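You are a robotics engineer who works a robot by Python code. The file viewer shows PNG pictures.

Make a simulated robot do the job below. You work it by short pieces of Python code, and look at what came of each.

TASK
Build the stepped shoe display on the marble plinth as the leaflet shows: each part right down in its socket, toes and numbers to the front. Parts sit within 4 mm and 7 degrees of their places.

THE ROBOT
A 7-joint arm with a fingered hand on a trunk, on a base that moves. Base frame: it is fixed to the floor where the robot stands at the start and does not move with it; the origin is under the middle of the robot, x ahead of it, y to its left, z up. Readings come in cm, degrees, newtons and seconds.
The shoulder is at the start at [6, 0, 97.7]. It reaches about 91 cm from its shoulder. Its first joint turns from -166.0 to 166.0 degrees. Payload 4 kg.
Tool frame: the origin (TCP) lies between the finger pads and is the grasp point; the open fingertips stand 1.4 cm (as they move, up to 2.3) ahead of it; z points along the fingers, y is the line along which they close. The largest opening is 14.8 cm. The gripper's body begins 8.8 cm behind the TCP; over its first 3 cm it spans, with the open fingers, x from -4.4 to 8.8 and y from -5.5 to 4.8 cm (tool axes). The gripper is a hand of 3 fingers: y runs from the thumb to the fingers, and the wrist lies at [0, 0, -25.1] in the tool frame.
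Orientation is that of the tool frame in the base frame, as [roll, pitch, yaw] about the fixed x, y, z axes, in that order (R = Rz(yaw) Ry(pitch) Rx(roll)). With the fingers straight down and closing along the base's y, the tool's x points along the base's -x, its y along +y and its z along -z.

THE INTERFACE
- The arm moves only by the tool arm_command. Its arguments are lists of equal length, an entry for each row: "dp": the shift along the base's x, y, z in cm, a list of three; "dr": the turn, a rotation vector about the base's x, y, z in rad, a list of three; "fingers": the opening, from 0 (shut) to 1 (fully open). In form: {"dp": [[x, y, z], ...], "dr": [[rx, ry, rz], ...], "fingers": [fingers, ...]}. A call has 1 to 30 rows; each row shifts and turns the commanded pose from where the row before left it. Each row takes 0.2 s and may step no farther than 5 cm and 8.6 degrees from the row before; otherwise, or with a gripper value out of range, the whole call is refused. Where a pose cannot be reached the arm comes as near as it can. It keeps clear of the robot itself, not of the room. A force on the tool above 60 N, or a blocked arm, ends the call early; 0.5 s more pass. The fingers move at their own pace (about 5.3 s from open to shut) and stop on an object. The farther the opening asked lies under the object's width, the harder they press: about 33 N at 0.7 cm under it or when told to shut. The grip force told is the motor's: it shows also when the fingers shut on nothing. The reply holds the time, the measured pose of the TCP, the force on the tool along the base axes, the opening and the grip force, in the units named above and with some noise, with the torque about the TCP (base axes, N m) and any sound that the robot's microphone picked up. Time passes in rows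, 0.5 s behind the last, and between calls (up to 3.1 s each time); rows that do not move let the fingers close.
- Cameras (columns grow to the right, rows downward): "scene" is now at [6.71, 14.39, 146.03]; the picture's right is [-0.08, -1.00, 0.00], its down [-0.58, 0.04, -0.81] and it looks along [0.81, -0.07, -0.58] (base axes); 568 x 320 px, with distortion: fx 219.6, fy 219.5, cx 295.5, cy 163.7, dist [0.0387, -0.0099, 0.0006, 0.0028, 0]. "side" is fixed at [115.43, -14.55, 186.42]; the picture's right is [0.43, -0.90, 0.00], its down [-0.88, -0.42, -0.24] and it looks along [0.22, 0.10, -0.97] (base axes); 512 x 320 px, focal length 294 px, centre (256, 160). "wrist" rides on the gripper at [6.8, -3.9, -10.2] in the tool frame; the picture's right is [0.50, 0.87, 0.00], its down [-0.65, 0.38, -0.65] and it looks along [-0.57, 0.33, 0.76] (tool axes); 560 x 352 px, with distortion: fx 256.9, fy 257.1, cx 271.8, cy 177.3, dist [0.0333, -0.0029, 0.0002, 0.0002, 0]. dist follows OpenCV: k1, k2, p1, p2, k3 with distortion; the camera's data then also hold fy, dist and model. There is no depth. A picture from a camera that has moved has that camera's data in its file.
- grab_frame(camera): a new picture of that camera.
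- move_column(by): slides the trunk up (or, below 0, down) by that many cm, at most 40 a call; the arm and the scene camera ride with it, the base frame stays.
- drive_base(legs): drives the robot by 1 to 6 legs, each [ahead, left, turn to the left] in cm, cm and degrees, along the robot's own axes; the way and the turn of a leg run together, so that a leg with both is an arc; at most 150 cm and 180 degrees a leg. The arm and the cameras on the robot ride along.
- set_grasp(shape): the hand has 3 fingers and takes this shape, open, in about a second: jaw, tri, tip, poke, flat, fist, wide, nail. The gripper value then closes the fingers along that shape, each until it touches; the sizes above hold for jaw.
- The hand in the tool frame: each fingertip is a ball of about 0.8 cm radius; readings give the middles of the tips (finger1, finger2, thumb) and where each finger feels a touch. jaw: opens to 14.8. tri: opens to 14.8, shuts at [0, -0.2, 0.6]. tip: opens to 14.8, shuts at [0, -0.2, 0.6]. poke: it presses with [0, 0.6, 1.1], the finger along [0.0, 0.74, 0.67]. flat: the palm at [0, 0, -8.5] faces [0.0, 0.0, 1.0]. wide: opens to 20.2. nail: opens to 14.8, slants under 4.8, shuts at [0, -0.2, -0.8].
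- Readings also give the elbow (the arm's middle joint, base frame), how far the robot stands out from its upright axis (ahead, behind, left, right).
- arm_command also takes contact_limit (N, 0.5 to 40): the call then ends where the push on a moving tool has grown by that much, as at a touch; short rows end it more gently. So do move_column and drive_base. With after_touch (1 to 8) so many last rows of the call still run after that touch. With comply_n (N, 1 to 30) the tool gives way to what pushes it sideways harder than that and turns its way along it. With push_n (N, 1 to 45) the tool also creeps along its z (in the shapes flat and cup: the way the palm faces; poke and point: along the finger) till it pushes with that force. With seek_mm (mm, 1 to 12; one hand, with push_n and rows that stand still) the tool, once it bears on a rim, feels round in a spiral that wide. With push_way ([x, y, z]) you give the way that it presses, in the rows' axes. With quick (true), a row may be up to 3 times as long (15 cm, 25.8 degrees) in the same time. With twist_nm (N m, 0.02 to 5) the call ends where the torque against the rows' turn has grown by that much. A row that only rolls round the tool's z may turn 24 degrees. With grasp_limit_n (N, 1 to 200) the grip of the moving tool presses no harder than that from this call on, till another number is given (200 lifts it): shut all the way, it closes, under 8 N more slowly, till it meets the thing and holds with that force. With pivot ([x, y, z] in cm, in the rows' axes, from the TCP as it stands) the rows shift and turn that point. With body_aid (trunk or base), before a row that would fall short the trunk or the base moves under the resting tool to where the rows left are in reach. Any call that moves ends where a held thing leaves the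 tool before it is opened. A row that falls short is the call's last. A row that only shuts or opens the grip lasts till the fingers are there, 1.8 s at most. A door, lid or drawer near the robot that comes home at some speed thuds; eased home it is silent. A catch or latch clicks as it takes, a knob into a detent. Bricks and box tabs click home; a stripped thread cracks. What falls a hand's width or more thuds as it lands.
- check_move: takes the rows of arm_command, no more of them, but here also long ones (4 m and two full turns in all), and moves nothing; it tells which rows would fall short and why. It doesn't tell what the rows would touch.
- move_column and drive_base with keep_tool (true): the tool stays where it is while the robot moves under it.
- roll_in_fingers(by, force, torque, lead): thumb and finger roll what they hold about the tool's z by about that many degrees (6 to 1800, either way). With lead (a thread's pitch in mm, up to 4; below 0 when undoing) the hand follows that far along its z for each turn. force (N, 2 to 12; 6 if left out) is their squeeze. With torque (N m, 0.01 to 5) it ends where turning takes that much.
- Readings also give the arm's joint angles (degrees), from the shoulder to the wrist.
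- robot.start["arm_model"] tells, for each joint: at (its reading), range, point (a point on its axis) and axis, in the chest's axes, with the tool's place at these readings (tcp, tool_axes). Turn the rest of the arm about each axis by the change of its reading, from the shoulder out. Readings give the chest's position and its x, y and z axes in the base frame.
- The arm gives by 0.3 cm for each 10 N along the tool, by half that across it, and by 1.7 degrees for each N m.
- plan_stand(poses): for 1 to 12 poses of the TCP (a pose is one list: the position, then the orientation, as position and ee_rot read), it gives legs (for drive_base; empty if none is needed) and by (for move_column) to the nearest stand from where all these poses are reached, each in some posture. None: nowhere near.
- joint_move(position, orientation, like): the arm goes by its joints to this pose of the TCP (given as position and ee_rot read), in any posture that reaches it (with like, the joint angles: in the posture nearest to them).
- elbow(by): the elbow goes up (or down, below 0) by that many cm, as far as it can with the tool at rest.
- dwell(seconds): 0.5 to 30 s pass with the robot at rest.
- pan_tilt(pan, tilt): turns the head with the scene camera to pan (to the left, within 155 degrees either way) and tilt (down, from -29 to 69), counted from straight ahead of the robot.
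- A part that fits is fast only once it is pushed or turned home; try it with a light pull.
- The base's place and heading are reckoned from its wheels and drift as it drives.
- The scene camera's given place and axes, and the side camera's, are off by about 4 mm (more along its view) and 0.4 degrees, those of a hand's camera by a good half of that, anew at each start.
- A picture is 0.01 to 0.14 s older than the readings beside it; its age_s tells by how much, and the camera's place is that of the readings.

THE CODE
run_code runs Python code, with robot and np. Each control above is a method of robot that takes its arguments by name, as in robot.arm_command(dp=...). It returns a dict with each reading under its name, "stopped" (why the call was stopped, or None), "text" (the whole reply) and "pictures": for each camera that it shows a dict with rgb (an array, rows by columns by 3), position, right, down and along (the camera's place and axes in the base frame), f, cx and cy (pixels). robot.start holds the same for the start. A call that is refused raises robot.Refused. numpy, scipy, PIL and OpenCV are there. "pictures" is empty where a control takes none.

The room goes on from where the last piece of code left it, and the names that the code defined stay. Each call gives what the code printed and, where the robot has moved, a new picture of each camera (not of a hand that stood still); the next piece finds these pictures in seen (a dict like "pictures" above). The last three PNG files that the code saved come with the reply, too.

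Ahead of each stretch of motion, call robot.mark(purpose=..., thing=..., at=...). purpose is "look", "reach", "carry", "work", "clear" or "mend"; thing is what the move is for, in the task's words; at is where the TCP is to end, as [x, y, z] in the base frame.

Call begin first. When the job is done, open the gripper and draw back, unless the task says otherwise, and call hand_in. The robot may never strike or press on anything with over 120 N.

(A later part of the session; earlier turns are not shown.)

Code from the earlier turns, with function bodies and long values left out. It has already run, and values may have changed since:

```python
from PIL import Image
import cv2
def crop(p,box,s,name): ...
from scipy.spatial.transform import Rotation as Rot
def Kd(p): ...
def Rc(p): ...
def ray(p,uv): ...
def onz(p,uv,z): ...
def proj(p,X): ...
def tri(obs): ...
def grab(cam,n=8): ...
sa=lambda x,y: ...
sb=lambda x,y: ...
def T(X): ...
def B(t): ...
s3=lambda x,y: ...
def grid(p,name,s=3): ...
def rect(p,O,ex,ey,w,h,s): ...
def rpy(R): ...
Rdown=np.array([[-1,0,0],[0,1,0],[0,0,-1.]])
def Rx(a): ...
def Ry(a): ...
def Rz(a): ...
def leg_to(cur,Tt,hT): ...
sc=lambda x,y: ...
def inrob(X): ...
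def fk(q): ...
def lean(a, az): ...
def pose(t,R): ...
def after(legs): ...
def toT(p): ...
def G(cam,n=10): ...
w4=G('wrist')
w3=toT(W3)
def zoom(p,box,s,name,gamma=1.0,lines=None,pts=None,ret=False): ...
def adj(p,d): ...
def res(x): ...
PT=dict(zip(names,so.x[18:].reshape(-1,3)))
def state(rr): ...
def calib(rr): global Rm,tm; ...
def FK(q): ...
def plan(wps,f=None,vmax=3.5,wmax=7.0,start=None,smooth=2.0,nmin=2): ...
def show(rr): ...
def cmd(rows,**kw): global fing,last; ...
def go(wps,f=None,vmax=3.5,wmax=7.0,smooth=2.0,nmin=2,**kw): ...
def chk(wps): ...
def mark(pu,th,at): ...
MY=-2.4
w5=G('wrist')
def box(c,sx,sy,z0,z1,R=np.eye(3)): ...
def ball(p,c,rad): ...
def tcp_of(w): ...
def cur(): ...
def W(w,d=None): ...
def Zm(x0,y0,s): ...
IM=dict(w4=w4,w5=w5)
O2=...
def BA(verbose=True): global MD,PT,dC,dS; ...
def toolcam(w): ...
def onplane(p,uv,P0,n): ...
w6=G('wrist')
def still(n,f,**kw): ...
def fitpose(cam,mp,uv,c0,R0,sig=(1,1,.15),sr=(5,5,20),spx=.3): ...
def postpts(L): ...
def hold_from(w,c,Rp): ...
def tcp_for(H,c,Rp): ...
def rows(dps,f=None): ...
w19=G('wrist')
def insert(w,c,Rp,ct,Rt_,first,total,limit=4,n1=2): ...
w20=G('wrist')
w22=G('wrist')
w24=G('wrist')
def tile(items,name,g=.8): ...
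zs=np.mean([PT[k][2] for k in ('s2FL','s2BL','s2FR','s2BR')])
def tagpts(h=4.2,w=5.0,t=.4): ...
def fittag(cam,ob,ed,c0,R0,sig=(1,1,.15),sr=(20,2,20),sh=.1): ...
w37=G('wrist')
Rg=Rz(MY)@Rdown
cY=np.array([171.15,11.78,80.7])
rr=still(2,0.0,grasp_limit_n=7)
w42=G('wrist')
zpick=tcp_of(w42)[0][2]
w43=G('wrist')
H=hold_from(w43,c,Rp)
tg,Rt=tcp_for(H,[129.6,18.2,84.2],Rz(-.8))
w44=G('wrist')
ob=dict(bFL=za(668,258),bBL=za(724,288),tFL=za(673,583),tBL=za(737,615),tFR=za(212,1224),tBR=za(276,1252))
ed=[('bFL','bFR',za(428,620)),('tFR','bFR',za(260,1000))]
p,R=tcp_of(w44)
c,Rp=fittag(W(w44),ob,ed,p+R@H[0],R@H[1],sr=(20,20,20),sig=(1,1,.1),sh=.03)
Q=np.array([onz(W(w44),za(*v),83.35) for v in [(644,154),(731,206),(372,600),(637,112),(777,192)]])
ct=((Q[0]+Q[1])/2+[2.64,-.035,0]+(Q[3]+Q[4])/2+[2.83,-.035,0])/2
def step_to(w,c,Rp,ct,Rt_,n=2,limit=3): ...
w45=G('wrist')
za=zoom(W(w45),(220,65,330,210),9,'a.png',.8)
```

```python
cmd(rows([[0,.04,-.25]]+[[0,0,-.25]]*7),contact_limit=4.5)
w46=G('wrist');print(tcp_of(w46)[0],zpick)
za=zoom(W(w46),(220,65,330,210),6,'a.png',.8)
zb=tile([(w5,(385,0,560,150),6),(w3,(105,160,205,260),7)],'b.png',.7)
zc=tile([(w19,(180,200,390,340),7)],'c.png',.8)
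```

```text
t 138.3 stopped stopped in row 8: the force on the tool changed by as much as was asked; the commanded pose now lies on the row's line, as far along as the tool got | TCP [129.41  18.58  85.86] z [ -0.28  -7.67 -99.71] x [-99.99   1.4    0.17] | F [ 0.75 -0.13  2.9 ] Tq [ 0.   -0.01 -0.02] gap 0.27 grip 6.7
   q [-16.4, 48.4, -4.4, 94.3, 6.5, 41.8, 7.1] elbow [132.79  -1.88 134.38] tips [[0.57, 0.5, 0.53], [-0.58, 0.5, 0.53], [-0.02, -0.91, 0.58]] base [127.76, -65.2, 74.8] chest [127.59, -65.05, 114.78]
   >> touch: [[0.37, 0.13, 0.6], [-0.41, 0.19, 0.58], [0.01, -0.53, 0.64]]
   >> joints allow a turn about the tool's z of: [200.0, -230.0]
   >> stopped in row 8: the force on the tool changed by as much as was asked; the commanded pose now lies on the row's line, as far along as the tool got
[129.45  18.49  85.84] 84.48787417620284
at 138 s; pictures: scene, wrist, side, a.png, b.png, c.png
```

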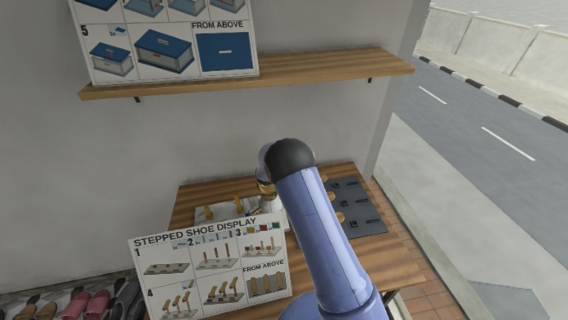

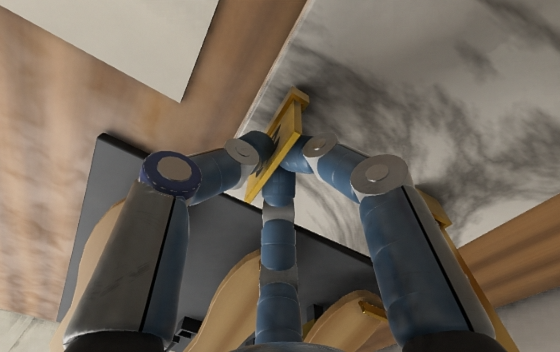

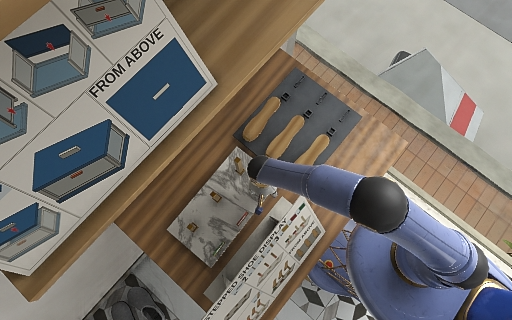

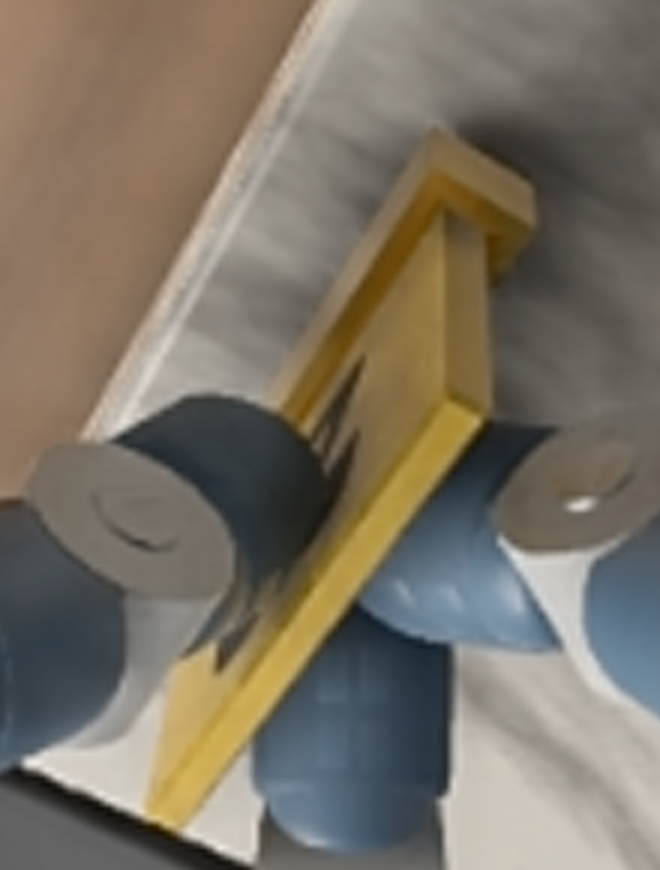

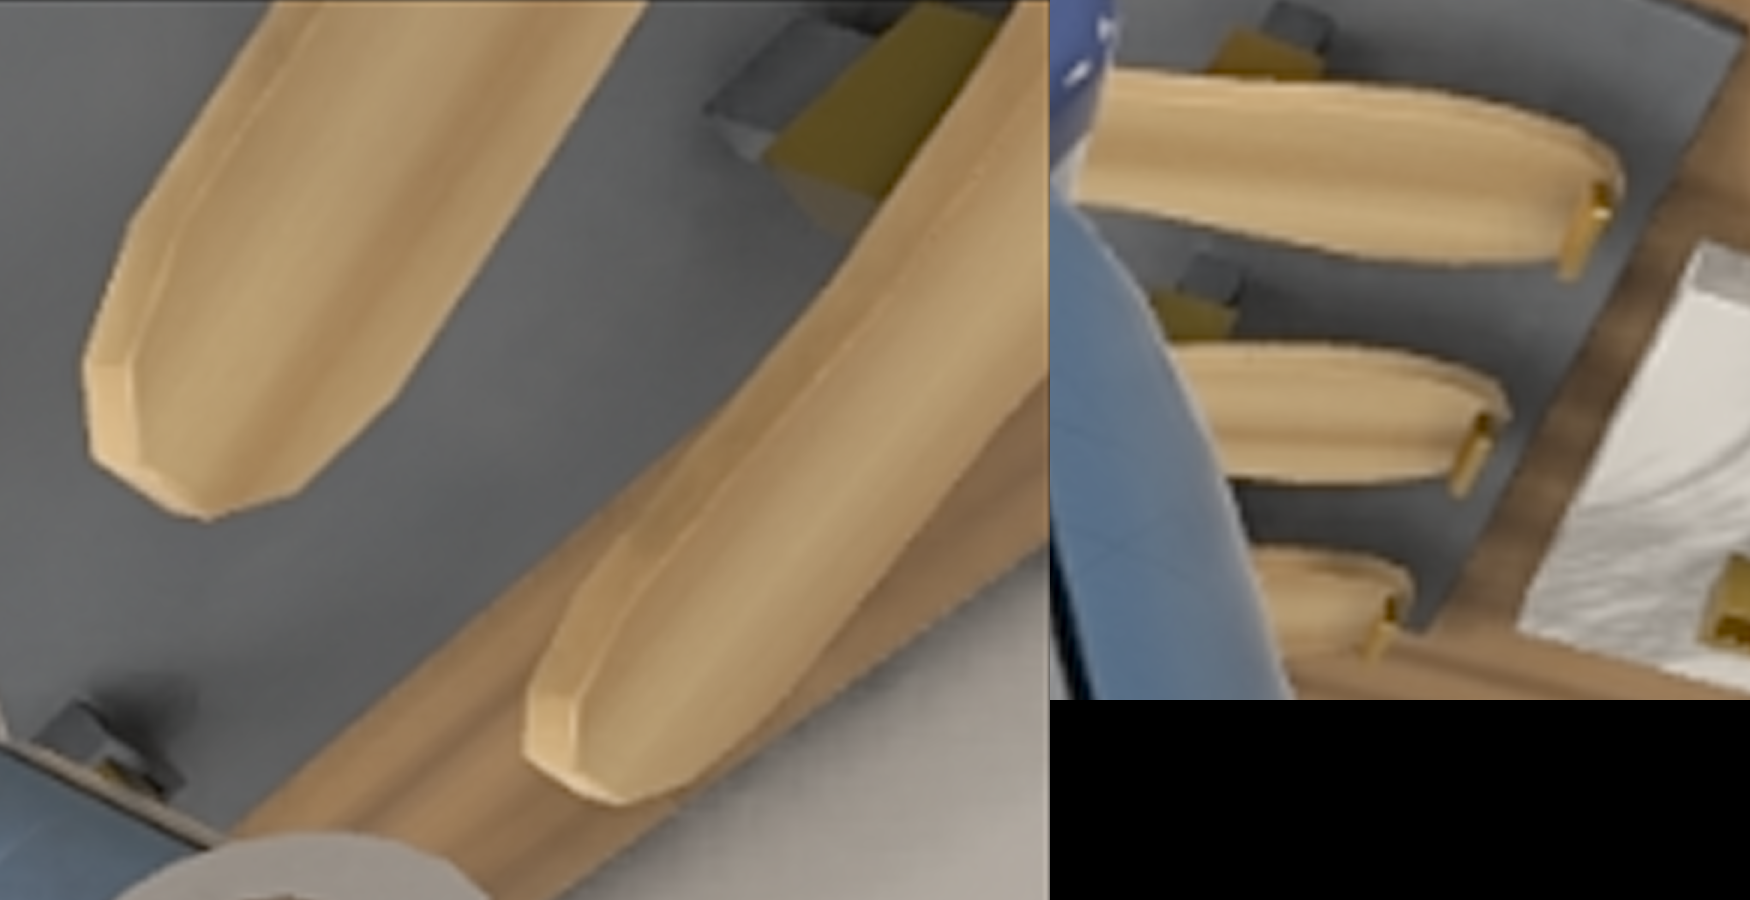

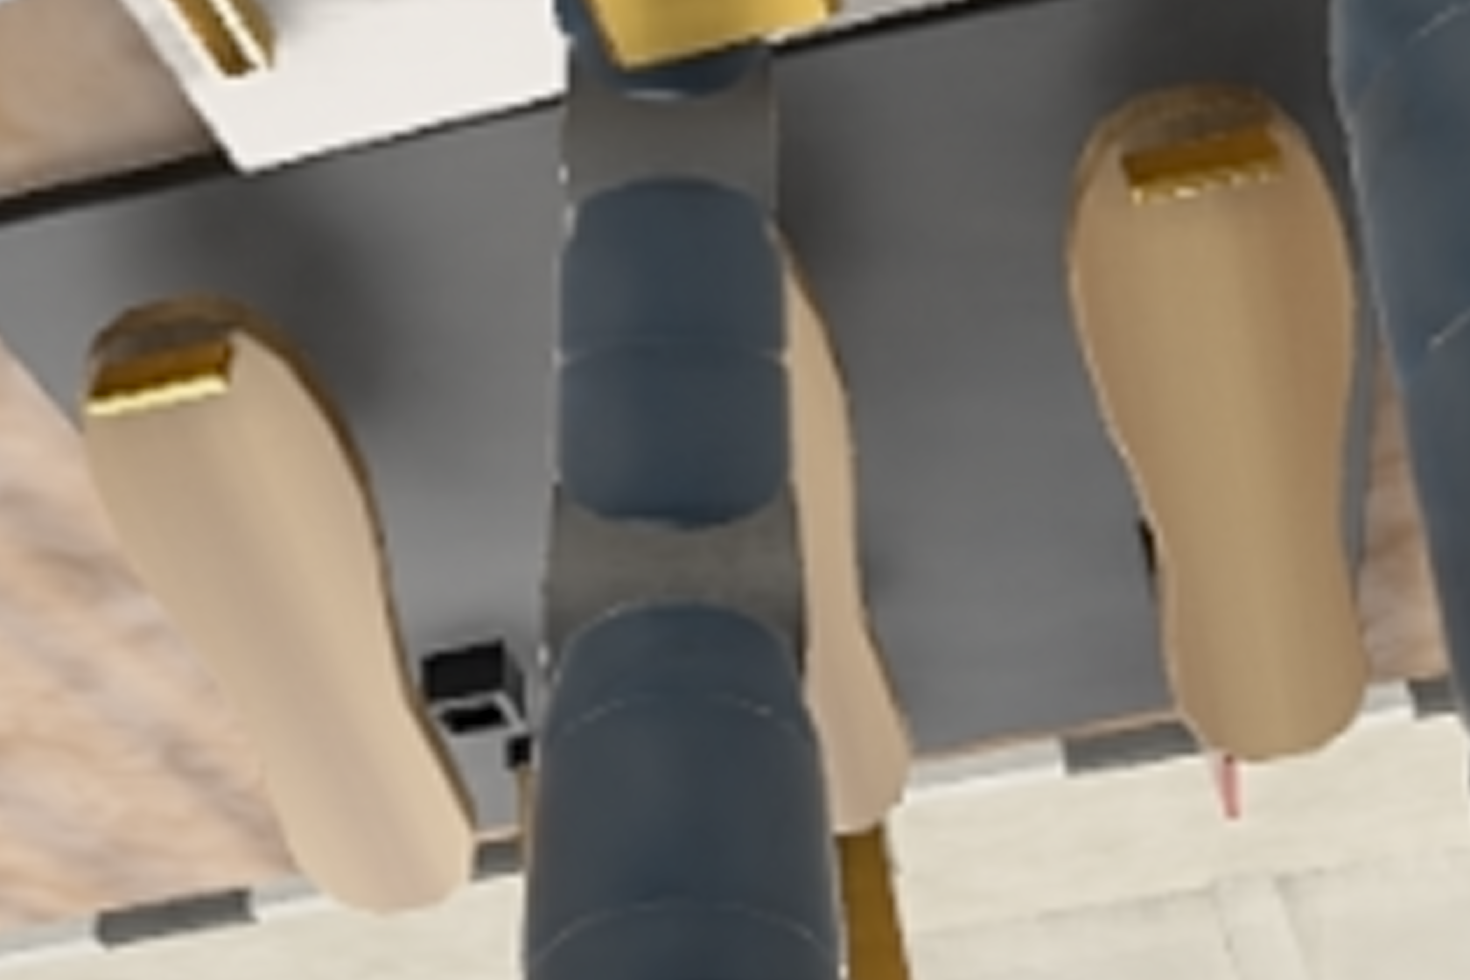

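```python
zb5=zb;zc19=zc
za=tile([(w6,(335,0,505,110),5),(w22,(10,0,120,80),6)],'a.png',.8)
zb=tile([(w4,(155,35,300,180),9)],'b.png',.7)
zc=tile([(w20,(335,225,400,345),8),(w24,(325,170,385,260),8),(w37,(175,210,260,295),7)],'c.png',.8)
```

```text
at 138 s; pictures: a.png, b.png, c.png
```

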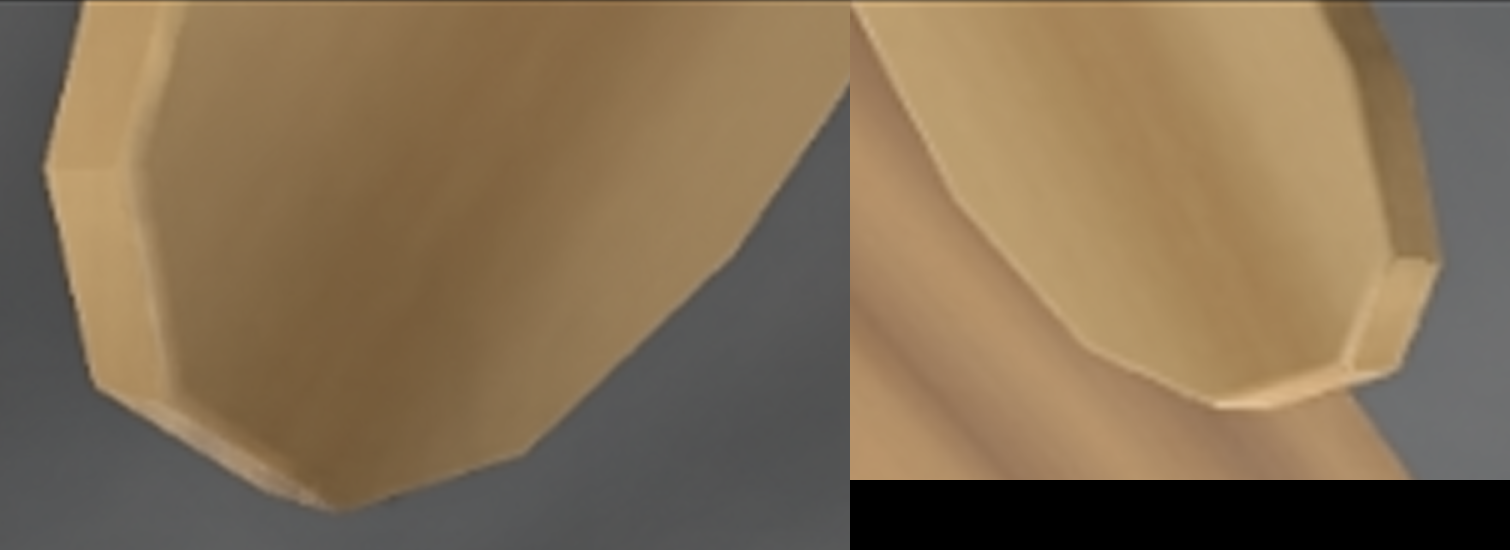

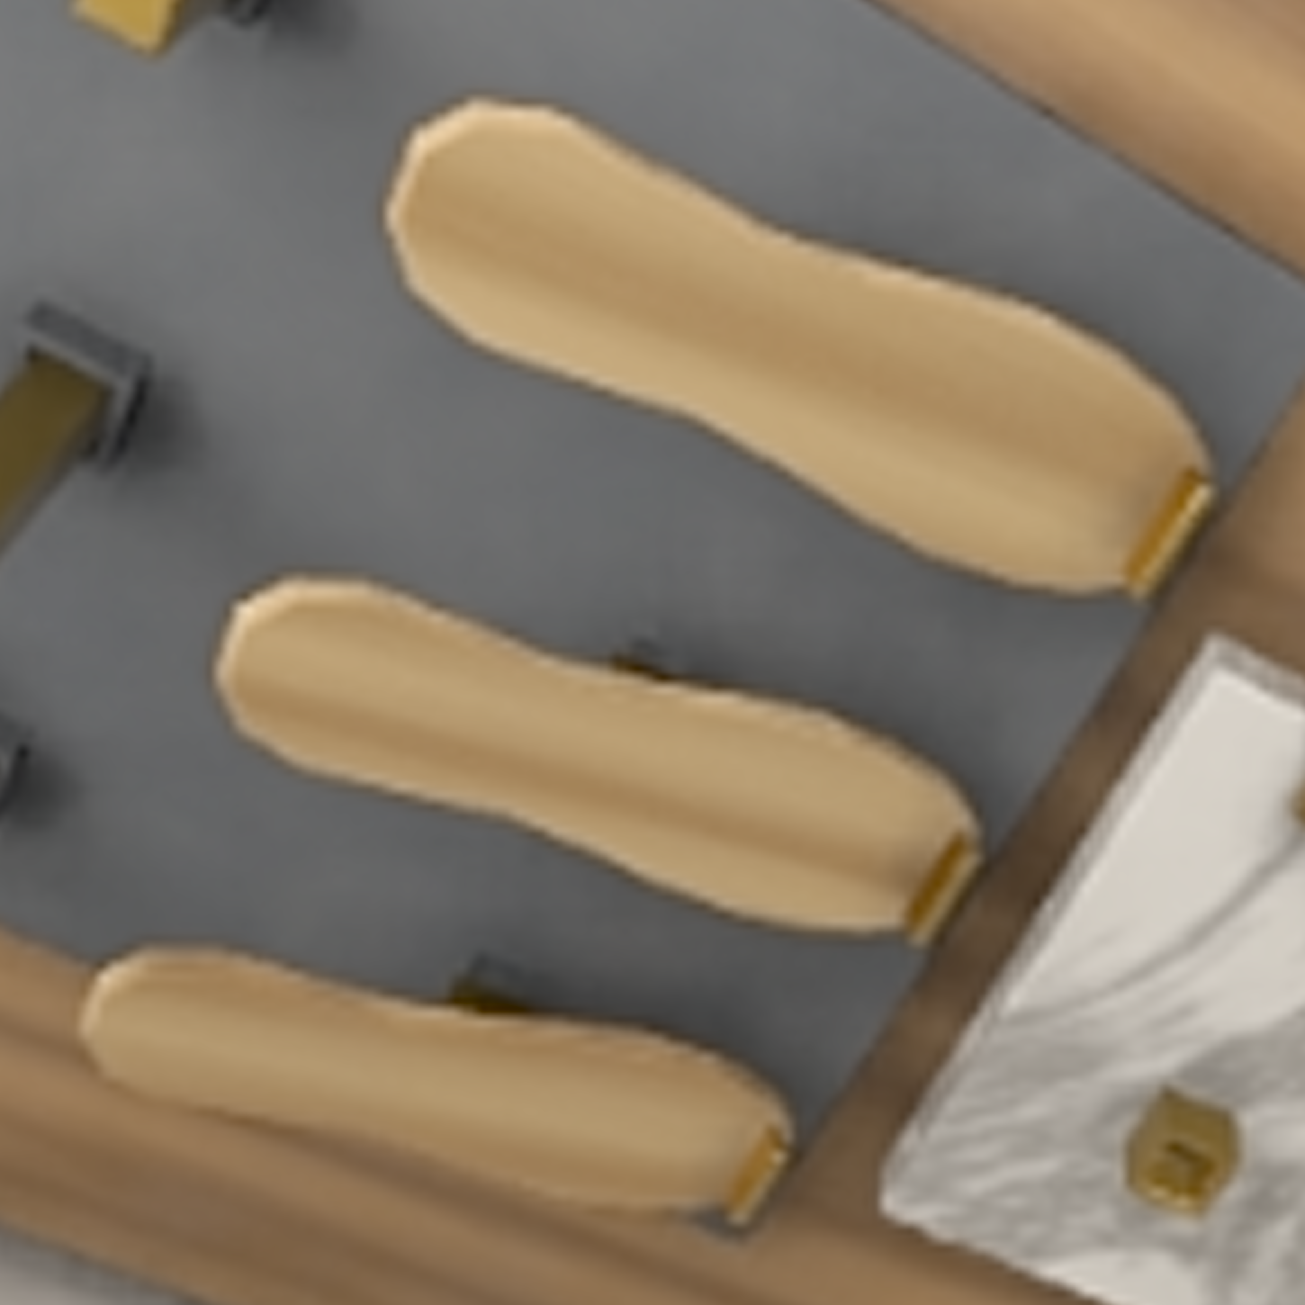

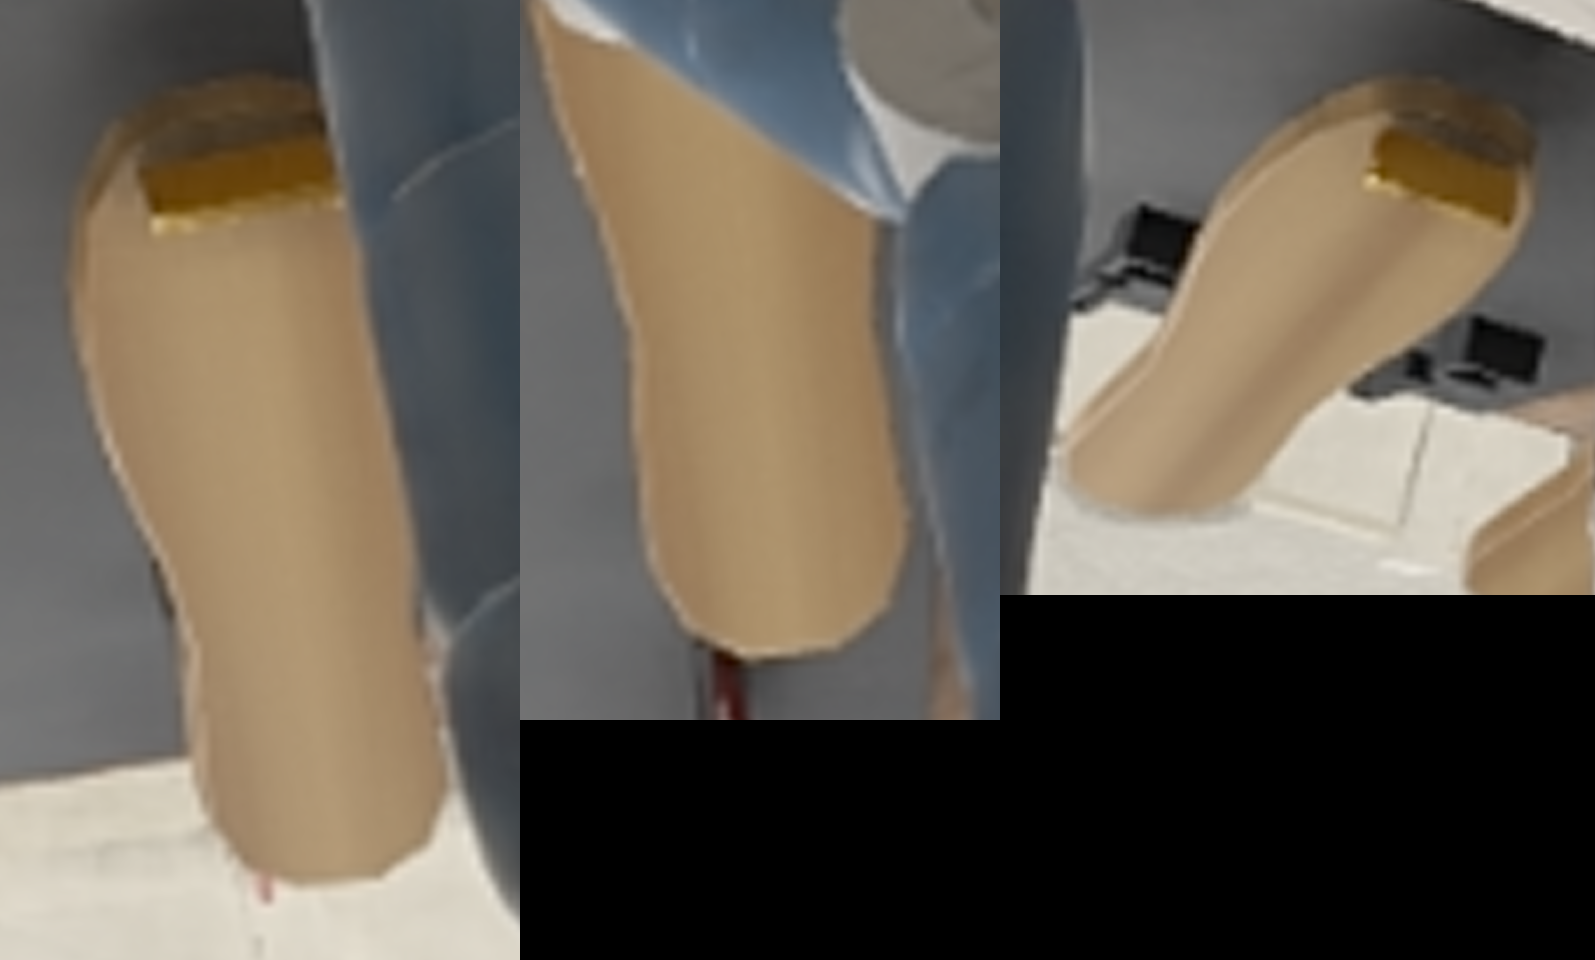

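```python
IM['w20']=w20
O2.update(
 hA=dict(w6=za(133,168),w22=za(1087,350),w4=zb(480,104)),hB=dict(w6=za(173,397),w22=za(1215,405)),hC=dict(w6=za(341,514),w22=za(1350,370)),hD=dict(w6=za(524,455),w22=za(1393,257),w4=zb(407,277)),
 hBb=dict(w6=za(96,388),w22=za(1265,411)),hCb=dict(w6=za(268,493),w22=za(1400,371)),
 l1F=dict(w19=zc19(85,410),w4=zb(1208,488)),l1B=dict(w19=zc19(228,383),w4=zb(1141,595)),
 l3F=dict(w19=zc19(1131,195),w4=zb(1783,1143),w20=zc(153,224)),l3B=dict(w19=zc19(1283,160),w4=zb(1738,1220)),
 v3FR=dict(w5=zb5(760,157),w4=zb(462,978)),g3FR=dict(w5=zb5(702,108),w4=zb(478,955)),
 h3B=dict(w5=zb5(577,775),w24=zc(752,659),w20=zc(303,885)),h3C=dict(w5=zb5(625,807),w24=zc(836,648),w20=zc(382,876)))
BA(False)
MR=Rz(MY)
for n in ['hA','hB','hC','hD','hBb','hCb','l1F','l1B','l3F','l3B','v3FR','g3FR','h3B','h3C']: print(n,PT[n],MR.T@(PT[n]-[148,13,0]))
zs=PT['v3FR'][2]
print('sleeve',[MR.T@(onz(W(w5),zb5(*v),zs)-[148,13,0]) for v in [(760,157),(920,3),(840,240)]])
print('peg',[MR.T@(onz(W(w5),zb5(*v),80.75)-[148,13,0]) for v in [(702,108),(803,15)]])
print('lip base',[MR.T@(onplane(W(w19),zc19(*v),PT['l1F']-[.1,0,0],MR@np.array([.96,0,.28]))-[148,13,0]) for v in [(97,370),(232,340),(1120,155),(1272,122)]])
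```

```text
Traceback (most recent call last):
  File "code64", line 7, in <module>
    l3F=dict(w19=zc19(1131,195),w4=zb(1783,1143),w20=zc(153,224)),l3B=dict(w19=zc19(1283,160),w4=zb(1738,1220)),
                                   ~~^^^^^^^^^^^
  File "code38", line 8, in f
    k=int(np.searchsorted(xs,x,'right')-1);b,s=items[k][1:3];return (b[0]+(x-xs[k]+.5)/s-.5,b[1]+(y+.5)/s-.5)
                                               ~~~~~^^^
IndexError: list index out of range
at 138 s; pictures: none, as the robot has not moved
```

```python
O2.update(
 hA=dict(w6=za(133,168),w22=za(1087,350),w4=zb(480,104)),hB=dict(w6=za(173,397),w22=za(1215,405)),hC=dict(w6=za(341,514),w22=za(1350,370)),hD=dict(w6=za(524,455),w22=za(1393,257),w4=zb(407,277)),
 hBb=dict(w6=za(96,388),w22=za(1265,411)),hCb=dict(w6=za(268,493),w22=za(1400,371)),
 l1F=dict(w19=zc19(85,410),w4=zb(1208,488)),l1B=dict(w19=zc19(228,383),w4=zb(1141,595)),
 l3F=dict(w19=zc19(1131,195),w4=zb(783,1143),w20=zc(153,224)),l3B=dict(w19=zc19(1283,160),w4=zb(738,1220)),
 v3FR=dict(w5=zb5(760,157),w4=zb(462,978)),g3FR=dict(w5=zb5(702,108),w4=zb(478,955)),
 h3B=dict(w5=zb5(577,775),w24=zc(752,659),w20=zc(303,885)),h3C=dict(w5=zb5(625,807),w24=zc(836,648),w20=zc(382,876)))
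BA(False)
MR=Rz(MY)
for n in ['hA','hB','hC','hD','hBb','hCb','l1F','l1B','l3F','l3B','v3FR','g3FR','h3B','h3C']: print(n,PT[n],MR.T@(PT[n]-[148,13,0]))
zs=PT['v3FR'][2]
print('sleeve',[MR.T@(onz(W(w5),zb5(*v),zs)-[148,13,0]) for v in [(760,157),(920,3),(840,240)]])
print('peg',[MR.T@(onz(W(w5),zb5(*v),80.75)-[148,13,0]) for v in [(702,108),(803,15)]])
print('lip base',[MR.T@(onplane(W(w19),zc19(*v),PT['l1F']-[.1,0,0],MR@np.array([.96,0,.28]))-[148,13,0]) for v in [(97,370),(232,340),(1120,155),(1272,122)]])
```

```text
96.06546235782754 [[-0.28 -0.15 -0.1   0.    0.14  0.27]
 [ 0.25  0.2  -0.15  0.04 -0.19 -0.1 ]
 [ 0.34  0.12 -0.65 -0.31  0.26 -0.65]
 [ 0.02 -0.01  0.01 -0.01 -0.01 -0.02]
 [-0.08  0.01 -0.07 -0.    0.01  0.16]
 [ 0.03  0.02 -0.03 -0.    0.   -0.01]
 [-0.01 -0.03  0.   -0.01  0.   -0.  ]
 [ 0.01 -0.01  0.02  0.   -0.01 -0.02]
 [-0.02 -0.01 -0.06 -0.01  0.04  0.  ]
 [ 0.03 -0.    0.01 -0.   -0.01  0.  ]
 [ 0.05  0.07  0.02  0.01 -0.02  0.01]
 [-0.   -0.06 -0.01 -0.01 -0.   -0.01]
 [-0.08  0.03  0.02  0.01  0.01  0.  ]
 [-0.01  0.02  0.    0.01  0.    0.02]
 [ 0.   -0.04  0.01 -0.01 -0.02 -0.02]]
hA [155.86  10.79  88.93] [ 7.95 -1.88 88.93]
hB [156.66  11.75  89.14] [ 8.7  -0.89 89.14]
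hC [156.78  13.34  89.16] [ 8.76  0.7  89.16]
hD [156.03  14.39  88.93] [ 7.97  1.72 88.93]
hBb [156.93  11.69  88.51] [ 8.98 -0.93 88.51]
hCb [157.    13.35  88.48] [ 8.98  0.73 88.48]
l1F [139.04  11.69  84.81] [-8.9  -1.68 84.81]
l1B [139.25  14.74  84.81] [-8.82  1.37 84.81]
l3F [140.22  33.69  84.8 ] [-8.64 20.35 84.8 ]
l3B [140.27  36.7   84.74] [-8.71 23.36 84.74]
v3FR [150.02  33.84  82.9 ] [ 1.14 20.91 82.9 ]
g3FR [149.63  34.21  80.93] [ 0.74 21.26 80.93]
h3B [157.7   33.72  89.45] [ 8.83 21.11 89.45]
h3C [157.76  35.23  89.45] [ 8.82 22.62 89.45]
sleeve [array([ 1.28, 21.01, 82.9 ]), array([-0.95, 20.98, 82.9 ]), array([ 1.24, 23.76, 82.9 ])]
peg [array([ 0.83, 21.53, 80.75]), array([-0.67, 21.64, 80.75])]
lip base [array([-8.65, -1.85, 83.63]), array([-8.65,  1.2 , 83.61]), array([-8.69, 20.31, 83.75]), array([-8.68, 23.4 , 83.71])]
at 138 s; pictures: none, as the robot has not moved
```

```python
RS=MR@Ry(-18)
SO=[np.array([148,13,0])+MR@[.1,y,86.45] for y in (-.1,10.88,21.87)]
print(SO)
ol=[(385,210),(405,277),(470,343),(570,383),(690,416),(775,463),(860,520),(930,556),(1020,585),(1100,594),(412,143),(478,100),(560,108),(650,160),(770,228),(880,262),(1020,305),(1110,352),(1175,410),(1207,462)]
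print(np.array([RS.T@(onplane(W(w4),zb(*v),SO[0],RS[:,2])-SO[0]) for v in ol])[:,:2].T)
ims=[]
for w,k in ((w4,0),(w4,1),(w19,2)):
    im=rect(W(w),SO[k]+RS@[-11,4,0],RS[:,0],-RS[:,1],22,8,50).copy()
    for x in range(0,1100,50): cv2.line(im,(x,0),(x,400),(255,0,0) if x==550 else (90,90,160),1)
    for y in range(0,400,50): cv2.line(im,(0,y),(1100,y),(255,0,0) if y==200 else (90,90,160),1)
    ims.append(im)
Image.fromarray(np.vstack(ims)).save('a.png')
```

```text
[array([148.1 ,  12.9 ,  86.45]), array([148.56,  23.87,  86.45]), array([149.02,  34.85,  86.45])]
[[ 9.26  8.5   6.89  4.74  2.15 -0.02 -2.43 -4.39 -6.82 -8.83  9.22  8.39  6.96  5.04  2.31 -0.09 -3.34 -5.77 -7.95 -9.4 ]
 [ 0.51  1.59  2.34  2.33  2.02  2.28  2.78  2.97  2.83  2.3  -0.87 -2.11 -2.63 -2.47 -2.26 -2.58 -3.01 -2.92 -2.38 -1.61]]
at 138 s; pictures: a.png
```

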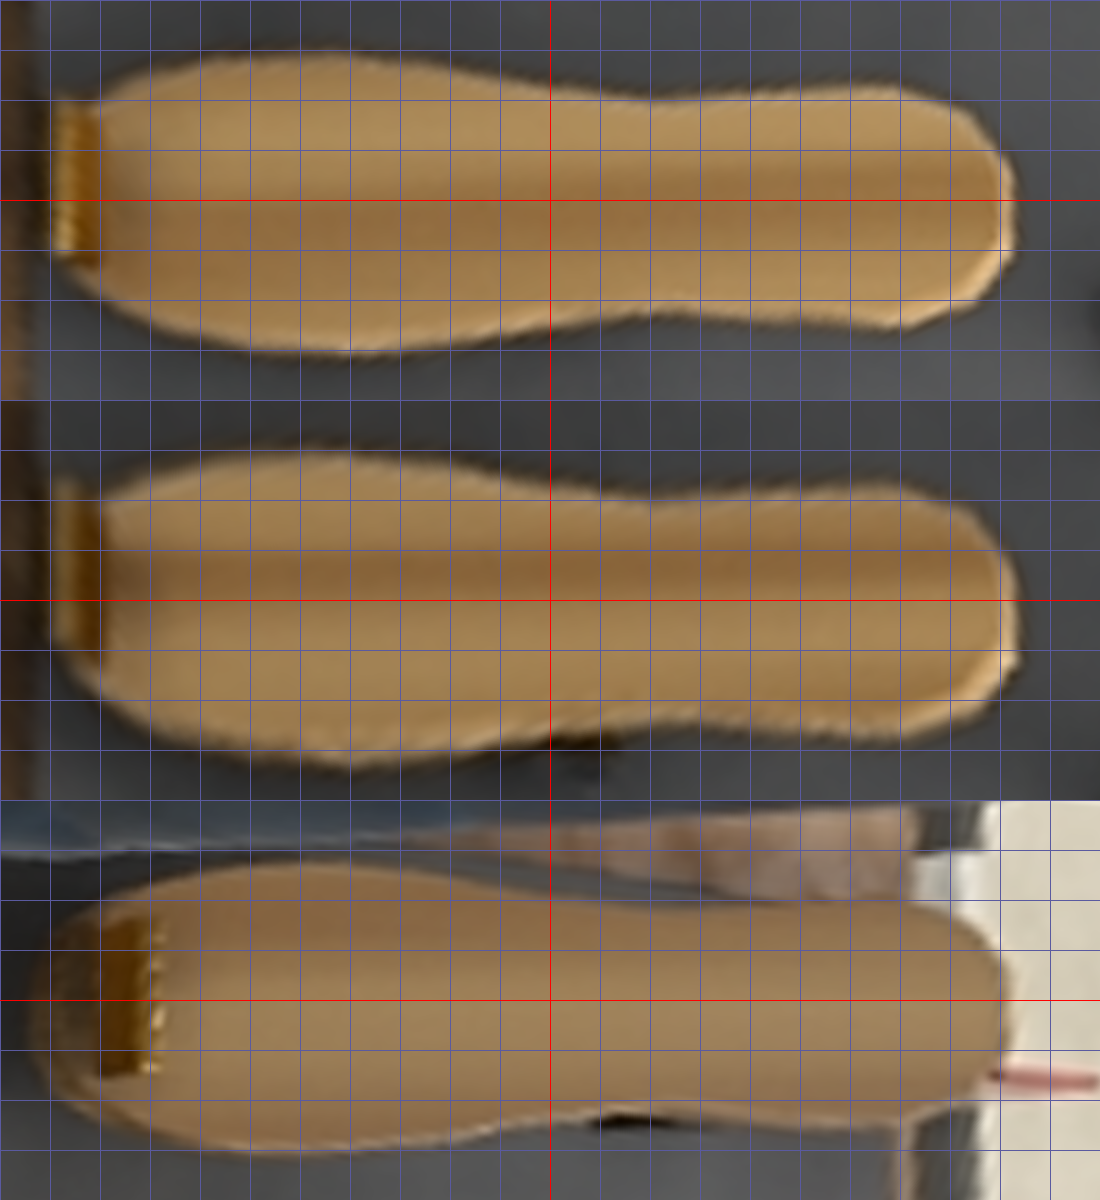

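```python
HW=np.array([[-9.6,1.0],[-9.2,1.65],[-8,2.4],[-6.8,2.72],[-4.5,2.93],[-2.4,2.75],[0,2.33],[2.2,2.03],[4.7,2.25],[6.9,2.35],[8.35,1.8],[9.15,.8]])
OUT=np.array([[x,y,0] for x,y in HW]+[[x,-y,0] for x,y in HW[::-1]]+[[HW[0,0],HW[0,1],0]])
def solelines(c,R): return [c+OUT@R.T,c+(OUT-[0,0,.75])@R.T]
GS=np.array([-2.21,.99,.13]);RGS=Rz(-6)@Rdown
Rg=RS@RGS;tg=SO[0]+RS@GS;print(tg)
p,R=cur()
chk([(p+[0,0,6],R),(tg+5*RS[:,2],Rg),(tg,Rg),(tg+[0,0,10],Rg),([135,25,103],Rz(90)@Rg),([103.6,27.4,97],Rz(91.6)@Rg),([103.6,27.4,90],Rz(91.6)@Rg)])
mark("clear","yellow number 28",p+[0,0,5])
still(1,3.2/14.8)
mark("reach","first shoe sole",tg)
go([(p+[0,0.3,5.5],R),([136,20,94],Rdown),([144,16.5,93.5],Rg),(tg+5*RS[:,2],Rg)],f=10.4/14.8,vmax=2.3,wmax=5,smooth=1.5)
w47=G('wrist');print(tcp_of(w47)[0])
za=zoom(W(w47),(130,0,450,280),4.5,'a.png',.8,lines=[(solelines(SO[0],RS),(255,0,0)),(solelines(SO[1],RS),(255,0,0))])
```

```text
[146.    13.97  85.89]
every row is in reach
fingertips at the last pose, as now bent (base frame): [[106.6, 3.2, 89.4], [107.0, 4.2, 89.8], [108.2, 3.2, 89.4]]
t 139.8 stopped None | TCP [129.49  18.58  85.9 ] z [ -0.28  -7.67 -99.71] x [-99.99   1.4    0.17] | F [-0.7  -0.06  0.7 ] Tq [-0.    0.01 -0.04] gap 3.14 grip 0.0
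   q [-16.4, 48.5, -4.4, 94.3, 6.5, 41.7, 7.1] elbow [132.79  -1.88 134.38] tips [[2.09, 1.12, 0.59], [-2.04, 1.24, 0.59], [-0.01, -2.41, 0.65]] base [127.76, -65.2, 74.8] chest [127.58, -65.03, 114.78]
   >> mean force: [0.1, -0.29, 0.82]
   >> joints allow a turn about the tool's z of: [200.0, -230.0]
t 143.0 stopped None | TCP [144.6   14.01  90.77] z [ 31.12  -1.88 -95.01] x [-93.98  14.21 -31.07] | F [ 0.07  0.12 -0.7 ] Tq [-0.01  0.01  0.  ] gap 10.2 grip 0.0
   q [-22.1, 37.9, -21.1, 111.5, -9.2, 34.7, 18.9] elbow [132.59  -6.38 139.36] tips [[5.19, 3.02, 0.59], [-5.16, 3.04, 0.65], [0.02, -5.85, 0.56]] base [127.76, -65.2, 74.8] chest [127.58, -65.04, 114.78]
   >> joints allow a turn about the tool's z of: [210.0, -230.0]
[144.64  14.05  90.6 ]
at 143 s; pictures: scene, wrist, side, a.png
```

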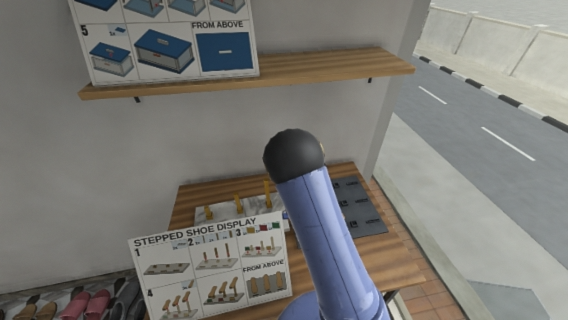

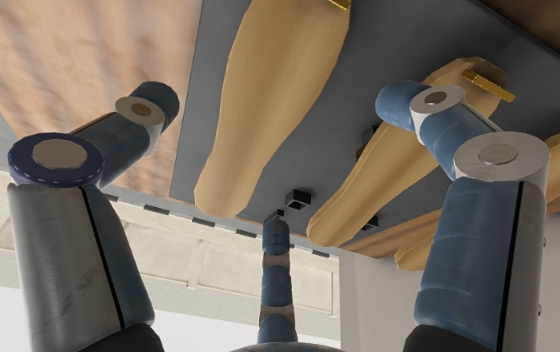

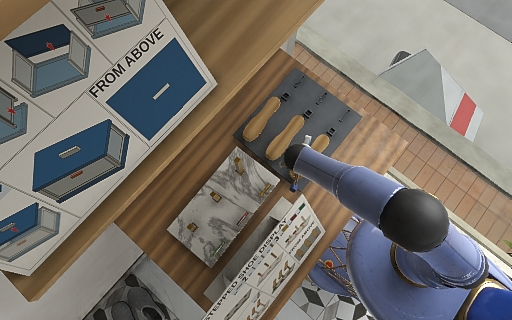

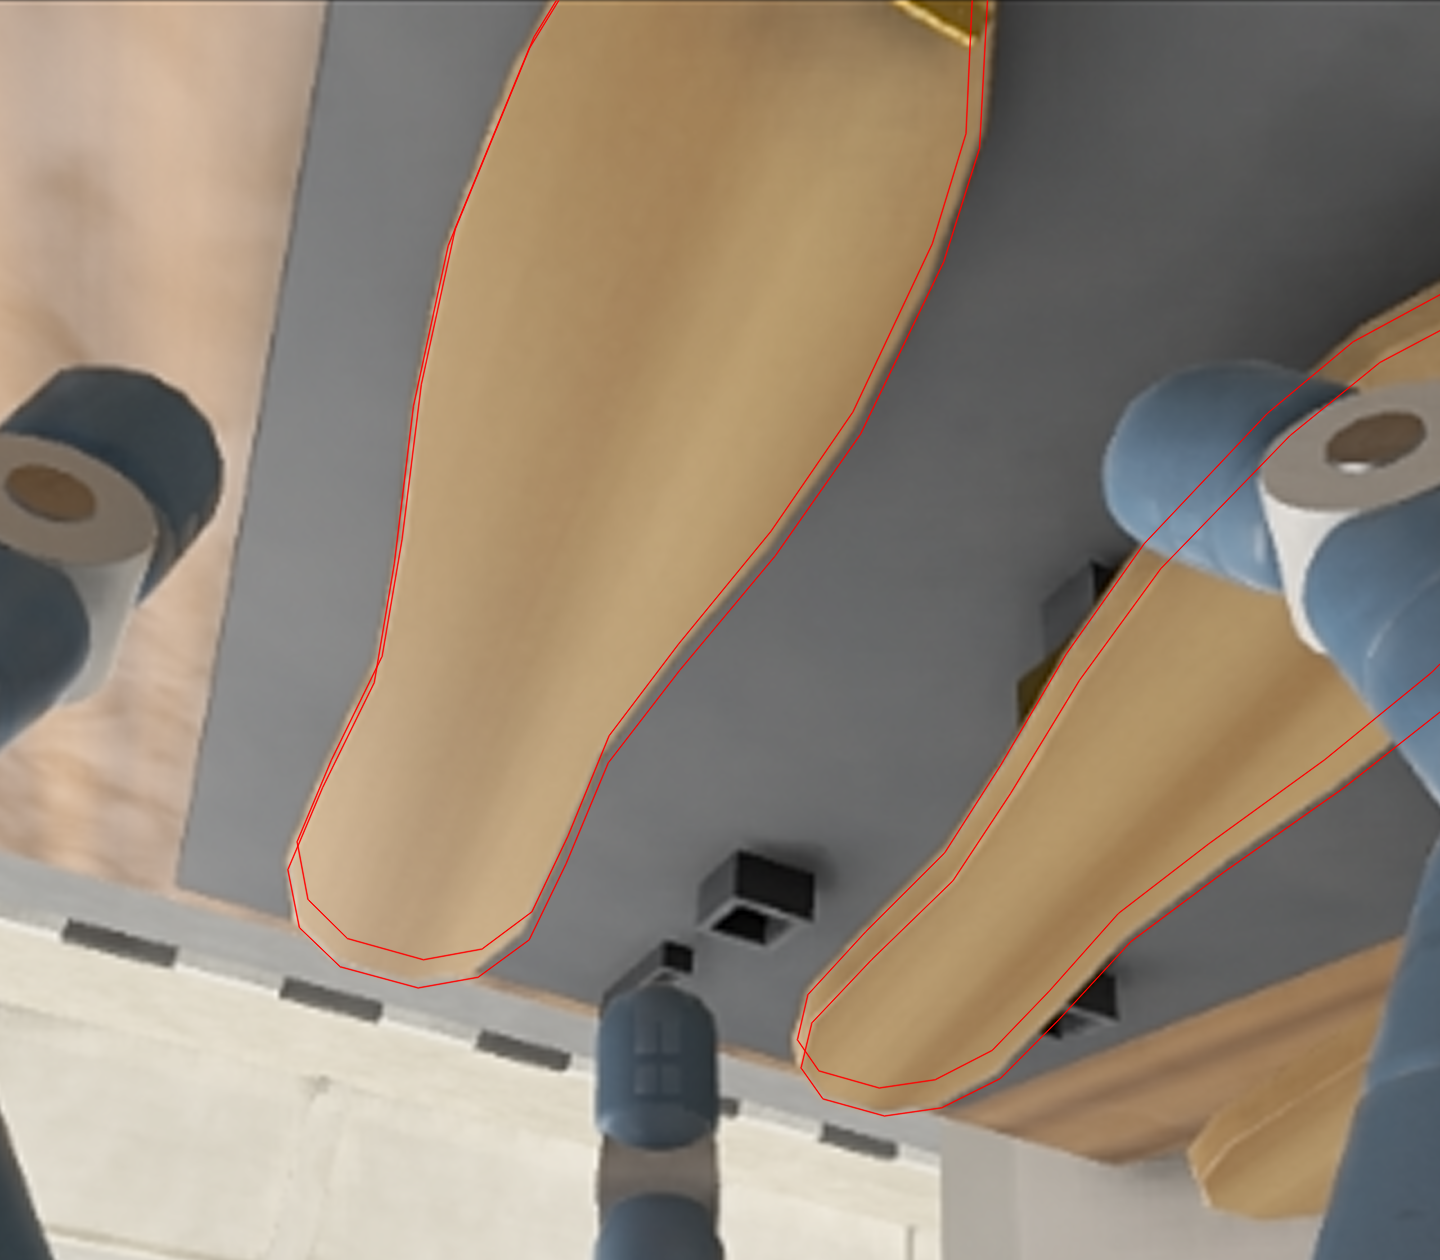

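```python
tg=SO[0]+[0,-.05,0]+RS@(GS-[0,0,.06])
go([(tg,Rg)],vmax=1.8)
w48=G('wrist');print(tg,tcp_of(w48)[0])
rr=still(2,0.0,grasp_limit_n=14)
w49=G('wrist')
Lb=[(solelines(SO[0],RS),(255,0,0))]
za=tile([(W(w),(150,0,400,310),3.4,Lb) for w in (w48,w49)],'a.png')
```

```text
t 144.4 stopped None | TCP [146.2   14.    86.02] z [ 31.41  -1.15 -94.93] x [-93.88  14.53 -31.23] | F [ 0.73 -0.04 -0.3 ] Tq [-0.    0.01  0.02] gap 10.2 grip 0.1
   q [-19.8, 44.3, -20.4, 111.5, -8.8, 27.8, 18.9] elbow [132.25  -3.58 136.53] tips [[5.19, 3.02, 0.59], [-5.16, 3.04, 0.65], [0.02, -5.85, 0.56]] base [127.76, -65.2, 74.8] chest [127.58, -65.04, 114.78]
   >> joints allow a turn about the tool's z of: [210.0, -230.0]
[146.02  13.92  85.83] [146.17  13.82  86.  ]
t 149.5 stopped None | TCP [146.2   13.95  86.  ] z [ 31.46  -0.7  -94.92] x [-93.93  14.21 -31.23] | F [1.66 3.46 0.1 ] Tq [ 0.04 -0.03  0.08] gap 6.0 grip 14.0
   q [-19.9, 44.3, -20.4, 111.6, -8.9, 27.5, 18.9] elbow [132.25  -3.58 136.53] tips [[2.65, 1.98, 0.52], [-1.78, 1.68, 0.4], [0.01, -4.61, 0.61]] base [127.76, -65.2, 74.8] chest [127.6, -65.0, 114.79]
   >> mean force: [1.03, 1.56, 0.3]
   >> touch: [[2.66, 1.49, 0.48], [-1.82, 1.18, 0.45], [0.14, -3.97, 0.45]]
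   >> joints allow a turn about the tool's z of: [210.0, -230.0]
at 149 s; pictures: scene, wrist, side, a.png
```

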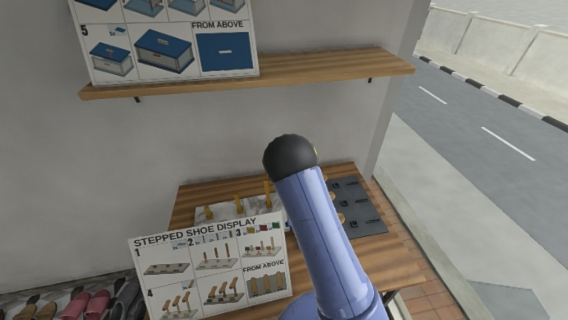

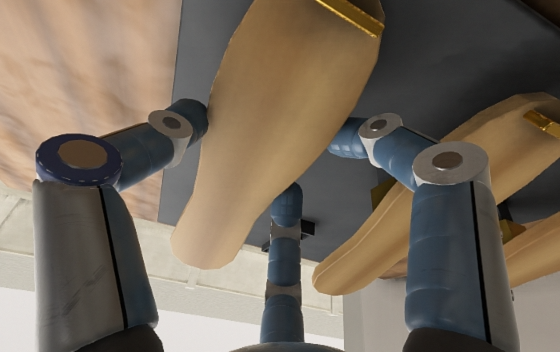

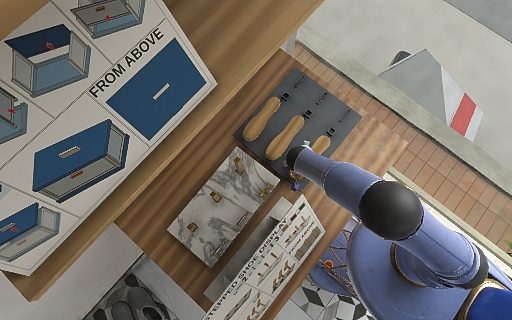

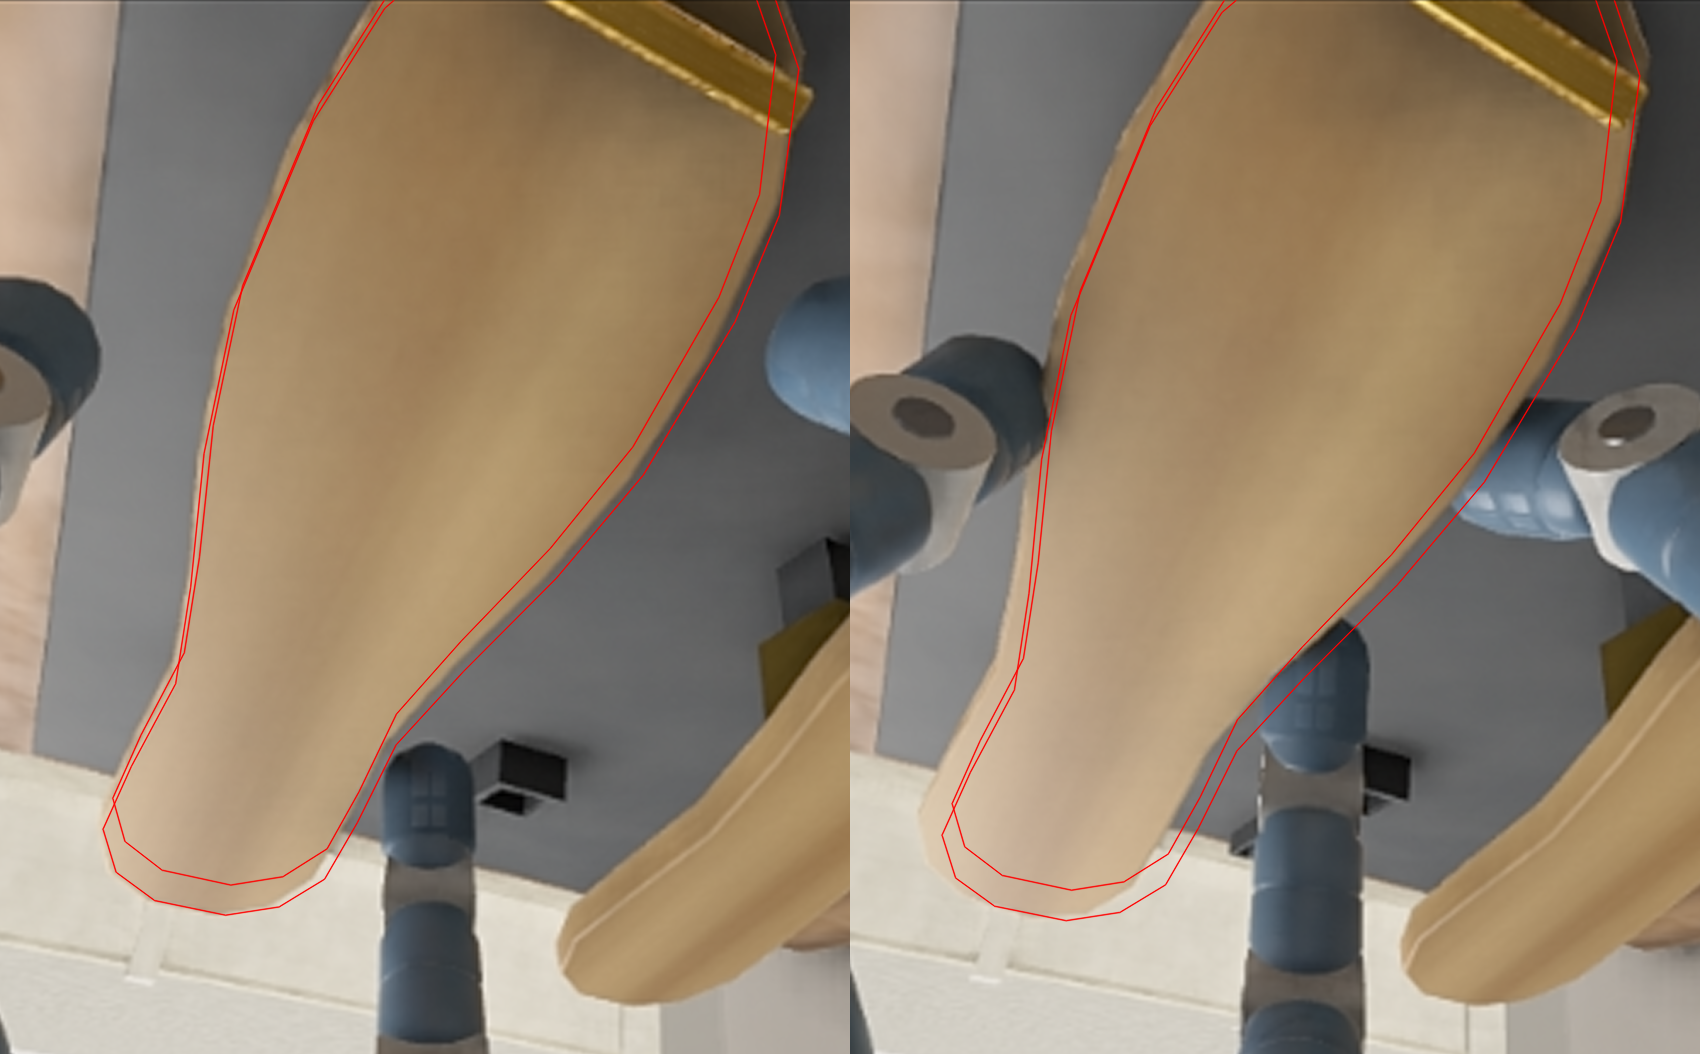

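```python
zpick=tcp_of(w49)[0][2]
mark("carry","first shoe sole",[103.5,27.5,90.2])
cmd(rows([[.05,.18,.15],[0,0,.4],[0,0,.5],[0,0,0],[0,0,0]]),contact_limit=8)
w50=G('wrist');print(tcp_of(w50)[0])
za=tile([(W(w),(150,0,400,310),3.4) for w in (w49,w50)],'a.png')
```

```text
t 150.6 stopped None | TCP [146.3   14.16  86.95] z [ 31.43  -0.93 -94.93] x [-93.9   14.37 -31.23] | F [ 0.14  1.16 -1.3 ] Tq [0.05 0.04 0.  ] gap 6.19 grip 14.0
   q [-19.6, 43.1, -20.5, 111.2, -8.9, 29.0, 18.4] elbow [132.5   -4.13 137.05] tips [[2.71, 1.74, 0.46], [-1.82, 1.43, 0.39], [0.03, -4.66, 0.58]] base [127.76, -65.2, 74.8] chest [127.59, -65.02, 114.78]
   >> mean force: [0.23, 0.86, -1.66]
   >> touch: [[2.62, 1.23, 0.5], [-1.83, 0.89, 0.36], [0.13, -4.18, 0.57]]
   >> joints allow a turn about the tool's z of: [210.0, -230.0]
[146.21  14.14  86.86]
at 151 s; pictures: scene, wrist, side, a.png
```

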